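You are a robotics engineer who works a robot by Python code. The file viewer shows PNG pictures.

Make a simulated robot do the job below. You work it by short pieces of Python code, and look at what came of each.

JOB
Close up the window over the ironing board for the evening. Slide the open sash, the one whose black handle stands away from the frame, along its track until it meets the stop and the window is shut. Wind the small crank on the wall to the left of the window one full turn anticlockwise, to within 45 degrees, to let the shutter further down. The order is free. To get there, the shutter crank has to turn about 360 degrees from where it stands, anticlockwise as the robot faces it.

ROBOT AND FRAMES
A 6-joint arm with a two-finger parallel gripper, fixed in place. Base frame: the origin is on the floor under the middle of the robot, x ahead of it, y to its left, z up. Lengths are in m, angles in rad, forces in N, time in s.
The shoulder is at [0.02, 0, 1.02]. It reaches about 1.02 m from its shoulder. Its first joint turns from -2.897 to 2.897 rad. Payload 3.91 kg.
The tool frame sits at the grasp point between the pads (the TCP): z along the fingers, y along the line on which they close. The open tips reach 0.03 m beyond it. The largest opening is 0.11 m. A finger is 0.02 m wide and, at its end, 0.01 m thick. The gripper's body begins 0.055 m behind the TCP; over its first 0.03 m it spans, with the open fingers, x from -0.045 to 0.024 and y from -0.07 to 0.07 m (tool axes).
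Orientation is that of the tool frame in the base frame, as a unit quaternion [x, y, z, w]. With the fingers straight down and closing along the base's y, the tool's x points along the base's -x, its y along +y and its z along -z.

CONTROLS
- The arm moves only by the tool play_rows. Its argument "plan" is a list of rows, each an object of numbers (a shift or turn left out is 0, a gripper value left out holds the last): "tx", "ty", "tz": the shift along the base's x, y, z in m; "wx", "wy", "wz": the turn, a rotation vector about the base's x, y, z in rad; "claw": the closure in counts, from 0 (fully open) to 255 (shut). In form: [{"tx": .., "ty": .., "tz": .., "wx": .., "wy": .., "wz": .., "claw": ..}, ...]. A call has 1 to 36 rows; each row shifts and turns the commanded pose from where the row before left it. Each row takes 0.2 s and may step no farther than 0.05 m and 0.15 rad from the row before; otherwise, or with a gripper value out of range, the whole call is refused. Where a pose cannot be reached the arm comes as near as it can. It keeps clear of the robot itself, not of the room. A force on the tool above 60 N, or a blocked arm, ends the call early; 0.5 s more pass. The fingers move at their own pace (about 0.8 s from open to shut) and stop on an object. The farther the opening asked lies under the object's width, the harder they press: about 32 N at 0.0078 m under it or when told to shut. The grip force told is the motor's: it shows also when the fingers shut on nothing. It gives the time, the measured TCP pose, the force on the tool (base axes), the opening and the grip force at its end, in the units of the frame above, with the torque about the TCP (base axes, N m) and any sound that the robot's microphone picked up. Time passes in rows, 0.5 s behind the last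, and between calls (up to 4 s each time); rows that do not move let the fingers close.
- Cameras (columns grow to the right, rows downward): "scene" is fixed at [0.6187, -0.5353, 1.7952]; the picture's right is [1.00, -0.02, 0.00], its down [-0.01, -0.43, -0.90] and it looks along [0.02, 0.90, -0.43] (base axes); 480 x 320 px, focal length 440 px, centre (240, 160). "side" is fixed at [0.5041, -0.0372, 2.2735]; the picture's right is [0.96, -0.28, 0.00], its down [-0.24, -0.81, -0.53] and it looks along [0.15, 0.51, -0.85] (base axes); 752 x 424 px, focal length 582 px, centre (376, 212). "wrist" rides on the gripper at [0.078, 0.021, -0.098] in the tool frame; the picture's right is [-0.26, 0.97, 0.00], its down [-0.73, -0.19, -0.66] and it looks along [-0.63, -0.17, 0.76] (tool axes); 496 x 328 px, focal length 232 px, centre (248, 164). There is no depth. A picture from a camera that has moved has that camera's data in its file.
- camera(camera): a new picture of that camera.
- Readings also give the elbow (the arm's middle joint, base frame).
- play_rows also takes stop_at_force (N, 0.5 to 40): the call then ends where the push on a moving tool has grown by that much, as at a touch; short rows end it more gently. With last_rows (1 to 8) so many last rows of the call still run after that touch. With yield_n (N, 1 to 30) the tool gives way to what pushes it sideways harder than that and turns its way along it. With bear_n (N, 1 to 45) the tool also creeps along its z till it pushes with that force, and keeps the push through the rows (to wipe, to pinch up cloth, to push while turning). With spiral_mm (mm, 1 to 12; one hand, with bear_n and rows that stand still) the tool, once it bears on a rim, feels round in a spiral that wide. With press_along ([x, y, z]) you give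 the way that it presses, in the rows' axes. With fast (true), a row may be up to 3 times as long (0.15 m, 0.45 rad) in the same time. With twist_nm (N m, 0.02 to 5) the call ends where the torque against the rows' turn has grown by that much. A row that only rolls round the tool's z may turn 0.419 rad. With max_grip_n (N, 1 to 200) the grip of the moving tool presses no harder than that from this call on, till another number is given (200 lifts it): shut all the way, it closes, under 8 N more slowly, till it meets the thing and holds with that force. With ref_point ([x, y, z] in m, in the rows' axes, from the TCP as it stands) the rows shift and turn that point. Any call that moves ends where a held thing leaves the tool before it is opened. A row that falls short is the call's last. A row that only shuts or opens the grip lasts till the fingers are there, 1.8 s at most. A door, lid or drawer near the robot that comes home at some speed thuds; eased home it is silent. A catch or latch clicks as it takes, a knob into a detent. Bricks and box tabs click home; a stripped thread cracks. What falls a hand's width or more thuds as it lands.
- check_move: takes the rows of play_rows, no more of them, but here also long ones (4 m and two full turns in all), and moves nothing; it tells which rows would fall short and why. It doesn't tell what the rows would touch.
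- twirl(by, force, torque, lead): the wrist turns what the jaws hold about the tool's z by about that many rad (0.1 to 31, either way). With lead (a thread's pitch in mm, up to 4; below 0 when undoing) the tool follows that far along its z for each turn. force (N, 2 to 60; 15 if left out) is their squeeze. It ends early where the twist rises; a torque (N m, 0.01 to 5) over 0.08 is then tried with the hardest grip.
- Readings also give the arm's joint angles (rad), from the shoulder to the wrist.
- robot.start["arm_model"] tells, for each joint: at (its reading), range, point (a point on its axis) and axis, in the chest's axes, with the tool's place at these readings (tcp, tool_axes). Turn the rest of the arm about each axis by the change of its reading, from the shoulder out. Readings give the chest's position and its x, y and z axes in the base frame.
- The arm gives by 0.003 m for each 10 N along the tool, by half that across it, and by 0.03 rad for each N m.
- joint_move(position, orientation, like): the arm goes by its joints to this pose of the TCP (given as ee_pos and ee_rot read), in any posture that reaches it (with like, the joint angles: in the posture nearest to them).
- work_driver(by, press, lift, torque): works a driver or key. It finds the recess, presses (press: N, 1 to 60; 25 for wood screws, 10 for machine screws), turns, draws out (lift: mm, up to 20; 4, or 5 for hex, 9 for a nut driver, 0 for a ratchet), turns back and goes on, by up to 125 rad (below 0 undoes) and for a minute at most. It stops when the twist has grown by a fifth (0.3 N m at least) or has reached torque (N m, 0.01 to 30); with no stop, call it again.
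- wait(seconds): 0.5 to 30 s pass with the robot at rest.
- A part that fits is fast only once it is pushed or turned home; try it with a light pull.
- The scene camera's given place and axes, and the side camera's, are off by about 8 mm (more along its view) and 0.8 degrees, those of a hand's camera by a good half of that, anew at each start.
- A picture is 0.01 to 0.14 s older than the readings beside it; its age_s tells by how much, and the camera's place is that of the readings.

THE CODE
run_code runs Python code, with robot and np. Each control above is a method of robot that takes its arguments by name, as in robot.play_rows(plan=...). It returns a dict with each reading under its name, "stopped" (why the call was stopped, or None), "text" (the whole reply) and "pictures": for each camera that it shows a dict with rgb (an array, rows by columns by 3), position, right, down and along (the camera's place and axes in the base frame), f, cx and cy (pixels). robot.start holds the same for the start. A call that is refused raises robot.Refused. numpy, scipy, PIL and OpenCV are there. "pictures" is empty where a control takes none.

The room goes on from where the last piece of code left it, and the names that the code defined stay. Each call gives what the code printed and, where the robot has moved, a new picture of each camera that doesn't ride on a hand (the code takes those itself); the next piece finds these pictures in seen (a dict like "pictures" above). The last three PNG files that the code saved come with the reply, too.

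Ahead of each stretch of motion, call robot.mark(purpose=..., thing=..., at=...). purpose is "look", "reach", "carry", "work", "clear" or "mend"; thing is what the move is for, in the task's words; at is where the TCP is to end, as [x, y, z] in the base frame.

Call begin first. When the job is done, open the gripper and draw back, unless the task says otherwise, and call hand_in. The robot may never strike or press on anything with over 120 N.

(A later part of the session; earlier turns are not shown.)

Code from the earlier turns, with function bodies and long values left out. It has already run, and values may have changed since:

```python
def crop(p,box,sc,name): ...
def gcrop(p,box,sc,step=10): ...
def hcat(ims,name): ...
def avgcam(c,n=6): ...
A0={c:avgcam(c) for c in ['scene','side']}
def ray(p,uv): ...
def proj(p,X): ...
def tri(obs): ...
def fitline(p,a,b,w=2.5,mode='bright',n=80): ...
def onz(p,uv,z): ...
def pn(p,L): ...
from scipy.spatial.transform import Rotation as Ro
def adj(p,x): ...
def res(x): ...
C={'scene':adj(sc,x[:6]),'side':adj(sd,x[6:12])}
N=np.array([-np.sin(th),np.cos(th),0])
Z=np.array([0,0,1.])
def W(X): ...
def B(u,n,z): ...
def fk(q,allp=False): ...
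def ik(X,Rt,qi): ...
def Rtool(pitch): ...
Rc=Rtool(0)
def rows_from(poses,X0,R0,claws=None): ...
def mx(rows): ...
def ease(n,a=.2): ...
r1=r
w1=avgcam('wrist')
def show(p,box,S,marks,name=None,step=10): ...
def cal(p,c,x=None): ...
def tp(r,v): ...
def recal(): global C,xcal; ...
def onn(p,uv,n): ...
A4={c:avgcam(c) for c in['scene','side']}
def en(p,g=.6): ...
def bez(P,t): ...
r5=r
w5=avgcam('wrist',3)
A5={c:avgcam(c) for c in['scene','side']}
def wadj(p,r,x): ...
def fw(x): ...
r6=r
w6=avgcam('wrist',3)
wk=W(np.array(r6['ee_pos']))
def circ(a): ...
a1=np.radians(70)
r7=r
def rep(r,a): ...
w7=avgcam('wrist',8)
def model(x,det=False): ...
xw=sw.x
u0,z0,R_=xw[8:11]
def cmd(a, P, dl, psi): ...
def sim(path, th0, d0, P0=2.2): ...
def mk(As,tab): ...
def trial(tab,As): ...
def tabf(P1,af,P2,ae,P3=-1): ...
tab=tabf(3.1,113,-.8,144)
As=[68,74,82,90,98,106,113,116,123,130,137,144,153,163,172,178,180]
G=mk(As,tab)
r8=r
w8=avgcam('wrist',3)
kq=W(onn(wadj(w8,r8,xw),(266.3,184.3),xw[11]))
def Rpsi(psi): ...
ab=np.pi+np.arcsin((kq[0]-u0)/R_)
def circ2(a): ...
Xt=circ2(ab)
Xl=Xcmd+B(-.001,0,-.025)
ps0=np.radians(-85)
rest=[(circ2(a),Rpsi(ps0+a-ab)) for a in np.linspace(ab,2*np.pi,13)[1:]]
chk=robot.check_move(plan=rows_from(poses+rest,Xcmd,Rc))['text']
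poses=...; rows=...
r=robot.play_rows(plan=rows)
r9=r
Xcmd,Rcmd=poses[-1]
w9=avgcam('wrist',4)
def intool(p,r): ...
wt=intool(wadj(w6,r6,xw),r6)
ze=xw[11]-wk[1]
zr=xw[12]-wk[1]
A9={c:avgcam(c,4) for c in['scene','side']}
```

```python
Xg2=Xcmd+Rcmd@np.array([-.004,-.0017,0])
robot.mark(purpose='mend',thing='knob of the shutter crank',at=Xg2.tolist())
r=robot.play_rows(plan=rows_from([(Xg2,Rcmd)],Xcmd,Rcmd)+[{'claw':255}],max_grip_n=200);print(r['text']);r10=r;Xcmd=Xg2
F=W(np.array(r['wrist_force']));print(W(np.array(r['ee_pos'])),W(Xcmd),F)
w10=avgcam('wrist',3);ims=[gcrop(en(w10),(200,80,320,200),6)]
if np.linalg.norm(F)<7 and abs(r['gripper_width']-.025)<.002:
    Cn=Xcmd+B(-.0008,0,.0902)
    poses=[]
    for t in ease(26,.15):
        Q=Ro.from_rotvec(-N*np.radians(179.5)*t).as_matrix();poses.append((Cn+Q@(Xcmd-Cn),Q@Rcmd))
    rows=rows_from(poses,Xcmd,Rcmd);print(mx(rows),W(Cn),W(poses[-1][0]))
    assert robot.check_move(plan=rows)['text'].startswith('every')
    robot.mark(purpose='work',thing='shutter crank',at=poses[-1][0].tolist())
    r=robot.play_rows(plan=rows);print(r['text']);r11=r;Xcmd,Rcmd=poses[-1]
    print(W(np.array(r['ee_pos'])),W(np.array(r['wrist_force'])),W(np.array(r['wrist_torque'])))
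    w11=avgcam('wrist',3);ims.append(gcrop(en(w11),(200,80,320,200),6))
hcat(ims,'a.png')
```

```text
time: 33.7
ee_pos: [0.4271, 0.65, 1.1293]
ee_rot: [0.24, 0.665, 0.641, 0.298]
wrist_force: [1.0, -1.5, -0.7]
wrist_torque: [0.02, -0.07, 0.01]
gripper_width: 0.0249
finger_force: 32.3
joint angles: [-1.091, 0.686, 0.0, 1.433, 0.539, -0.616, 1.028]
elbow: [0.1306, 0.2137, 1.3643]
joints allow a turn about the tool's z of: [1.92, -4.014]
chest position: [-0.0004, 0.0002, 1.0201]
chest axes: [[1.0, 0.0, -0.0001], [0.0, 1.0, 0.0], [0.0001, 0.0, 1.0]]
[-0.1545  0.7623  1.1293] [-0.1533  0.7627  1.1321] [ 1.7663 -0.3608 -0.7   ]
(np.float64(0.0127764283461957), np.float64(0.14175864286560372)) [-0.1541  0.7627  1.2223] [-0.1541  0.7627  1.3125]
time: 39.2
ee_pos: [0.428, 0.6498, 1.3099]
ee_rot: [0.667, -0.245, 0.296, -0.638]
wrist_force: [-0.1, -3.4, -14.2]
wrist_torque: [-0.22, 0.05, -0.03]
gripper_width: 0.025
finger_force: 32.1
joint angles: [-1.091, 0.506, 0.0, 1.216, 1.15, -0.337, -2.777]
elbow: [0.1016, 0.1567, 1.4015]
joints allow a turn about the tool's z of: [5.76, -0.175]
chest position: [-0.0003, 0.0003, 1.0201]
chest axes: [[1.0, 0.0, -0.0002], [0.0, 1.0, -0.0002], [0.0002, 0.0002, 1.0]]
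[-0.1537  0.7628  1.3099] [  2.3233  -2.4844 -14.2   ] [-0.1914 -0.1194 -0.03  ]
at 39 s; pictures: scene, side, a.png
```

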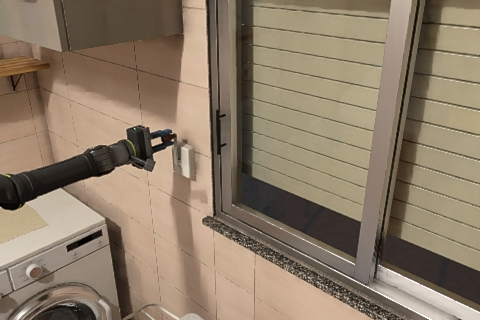

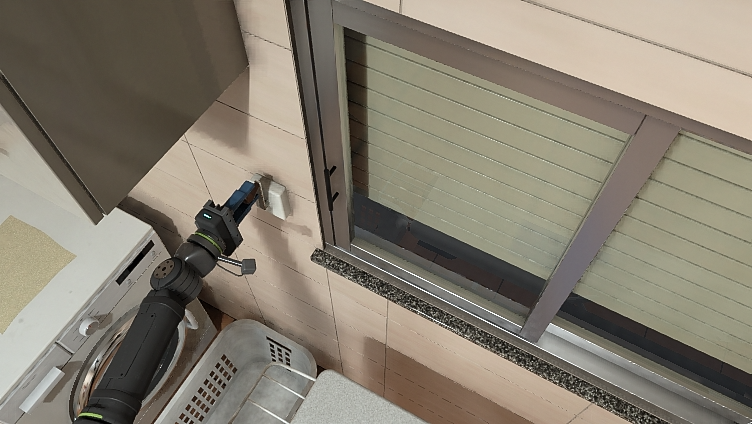

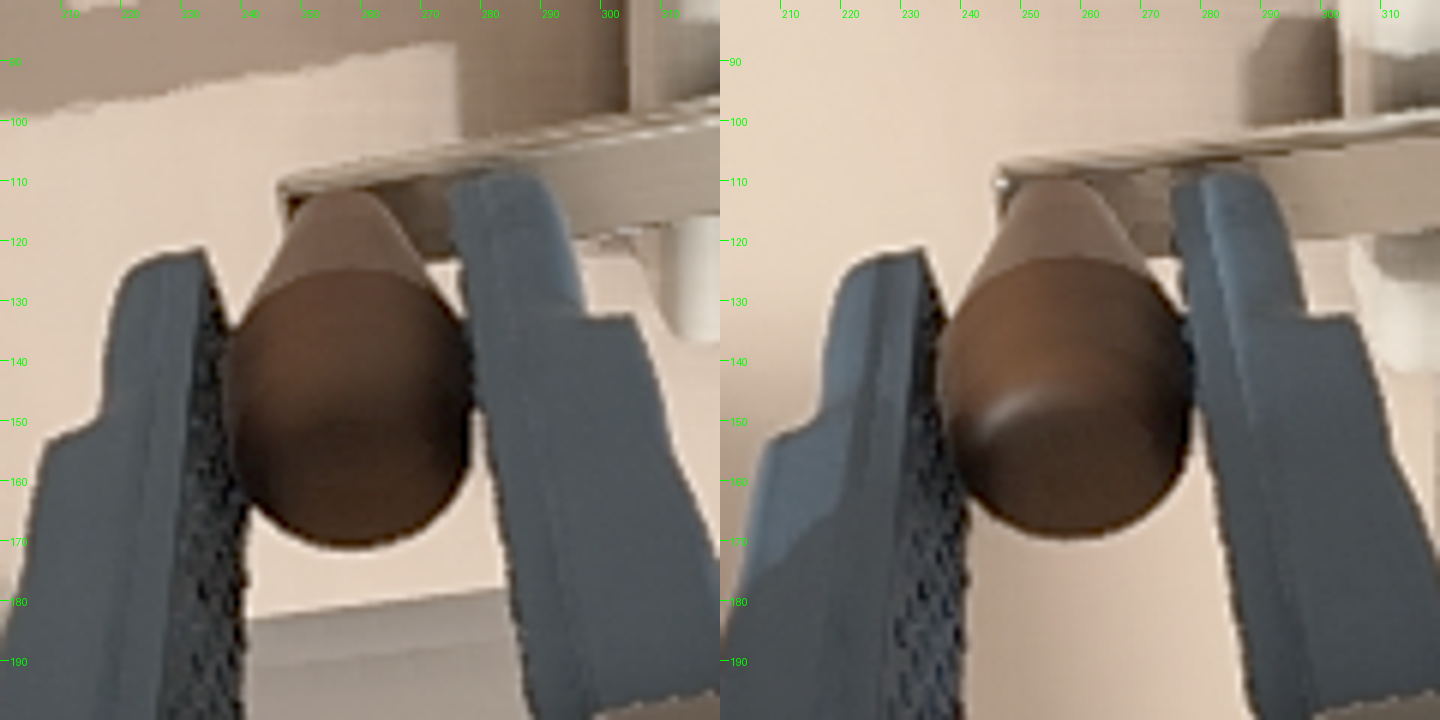

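```python
X1=Xcmd-Z*.003;X2=X1-N*.15
robot.mark(purpose='clear',thing='shutter crank',at=X2.tolist())
rows=[{'tz':-.003,'claw':110},{'claw':110}]+rows_from([(X1+(X2-X1)*t,Rcmd) for t in ease(7,.35)],X1,Rcmd,claws=[None,None,0,0,0,0,0])
r=robot.play_rows(plan=rows);print(r['text'])
AE={c:avgcam(c) for c in['scene','side']}
hcat([gcrop(A0['scene'],(150,125,210,185),7),gcrop(AE['scene'],(150,125,210,185),7),gcrop(A0['side'],(232,165,292,225),7),gcrop(AE['side'],(232,165,292,225),7)],'a.png')
hcat([gcrop(A4['side'],(300,100,370,260),5),gcrop(AE['side'],(300,100,370,260),5),gcrop(A4['scene'],(195,80,265,240),5),gcrop(AE['scene'],(195,80,265,240),5)],'b.png')
for nm,A in(('at stop',A4),('end',AE)):
    print(nm,fitline(A['scene'],(398,10),(358,240),mode='edge',w=4)[:2])
for nm,A in(('start',A5),('half',A9),('end',AE)):
    g=A['side']['rgb'].astype(float).mean(2)[150:240,398:403].mean(1);y=151+np.diff(g).argmin();print(nm,y,W(onn(C['side'],(400.5,y),.95)))
```

```text
time: 41.4
ee_pos: [0.3217, 0.5418, 1.3065]
ee_rot: [0.663, -0.241, 0.295, -0.644]
wrist_force: [-0.3, 0.5, -0.3]
wrist_torque: [-0.01, 0.01, -0.01]
gripper_width: 0.11
finger_force: 0.1
joint angles: [-1.19, 0.185, 0.0, 1.646, 1.014, -0.475, -2.613]
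elbow: [0.0384, 0.0448, 1.4382]
joints allow a turn about the tool's z of: [5.585, -0.349]
chest position: [-0.0005, 0.0002, 1.0201]
chest axes: [[1.0, 0.0, 0.0], [0.0, 1.0, 0.0], [0.0, 0.0, 1.0]]
at stop (array([392.0039,   9.1223]), array([358.2028, 240.0297]))
end (array([391.9732,   9.1183]), array([358.193 , 240.0282]))
start 182 [0.0952 0.95   1.3078]
half 198 [0.0975 0.95   1.251 ]
end 213 [0.0997 0.95   1.1935]
at 41 s; pictures: scene, side, a.png, b.png
```

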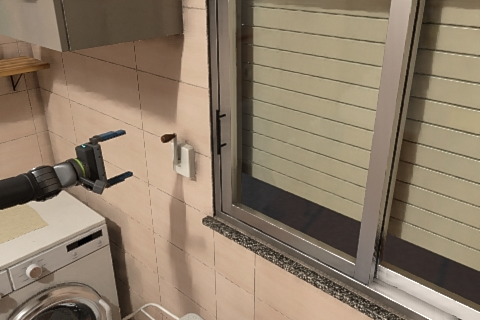

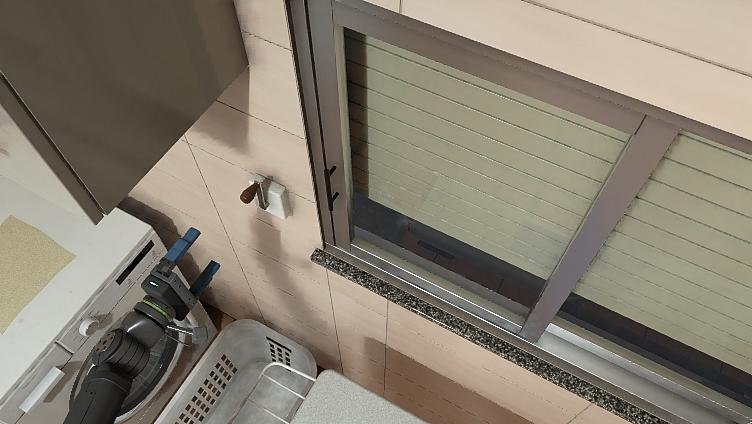

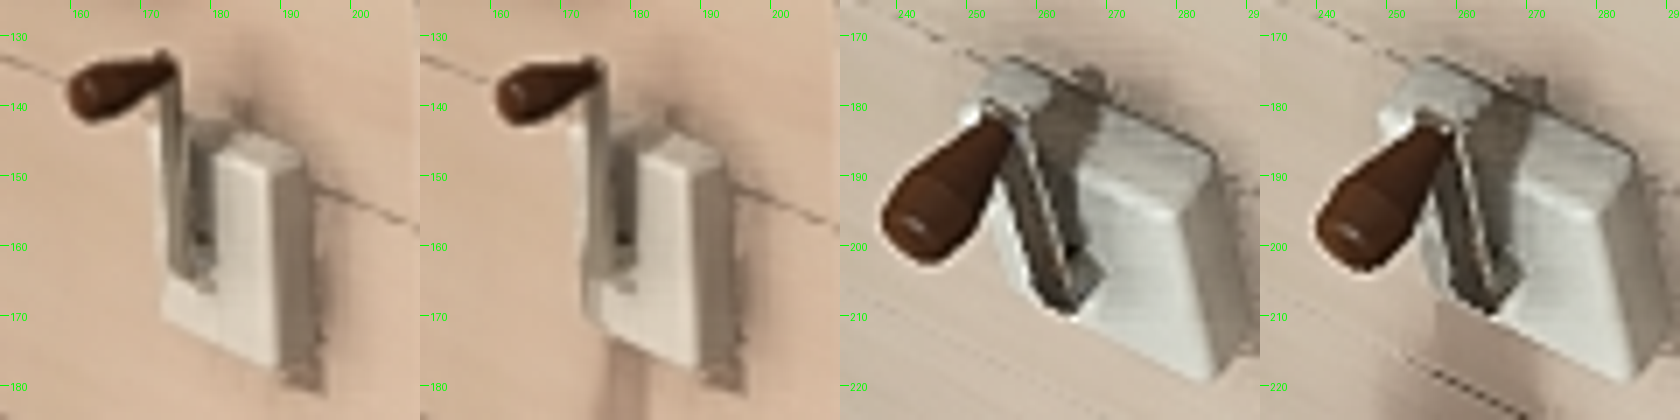

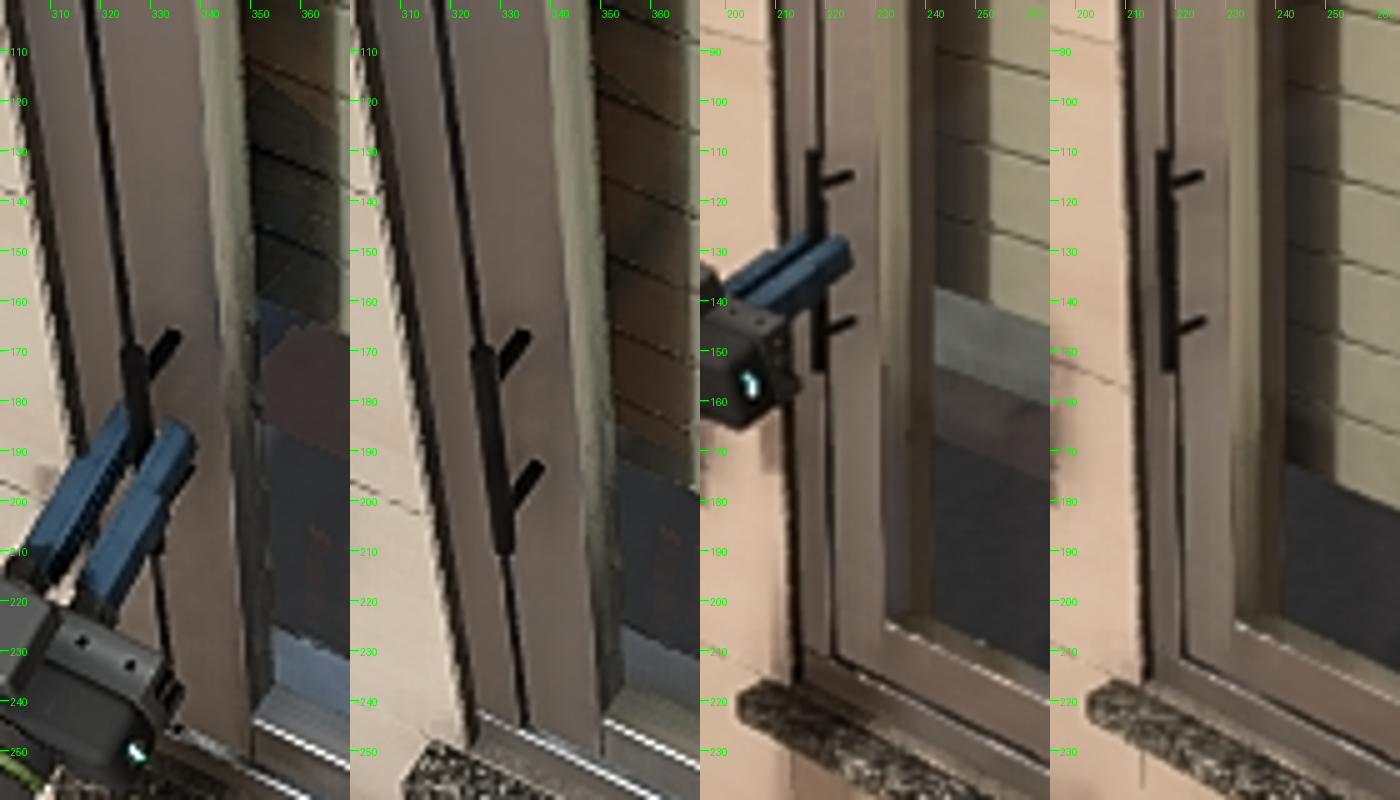

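Request:
hand_in()

```text
Handed in.
```

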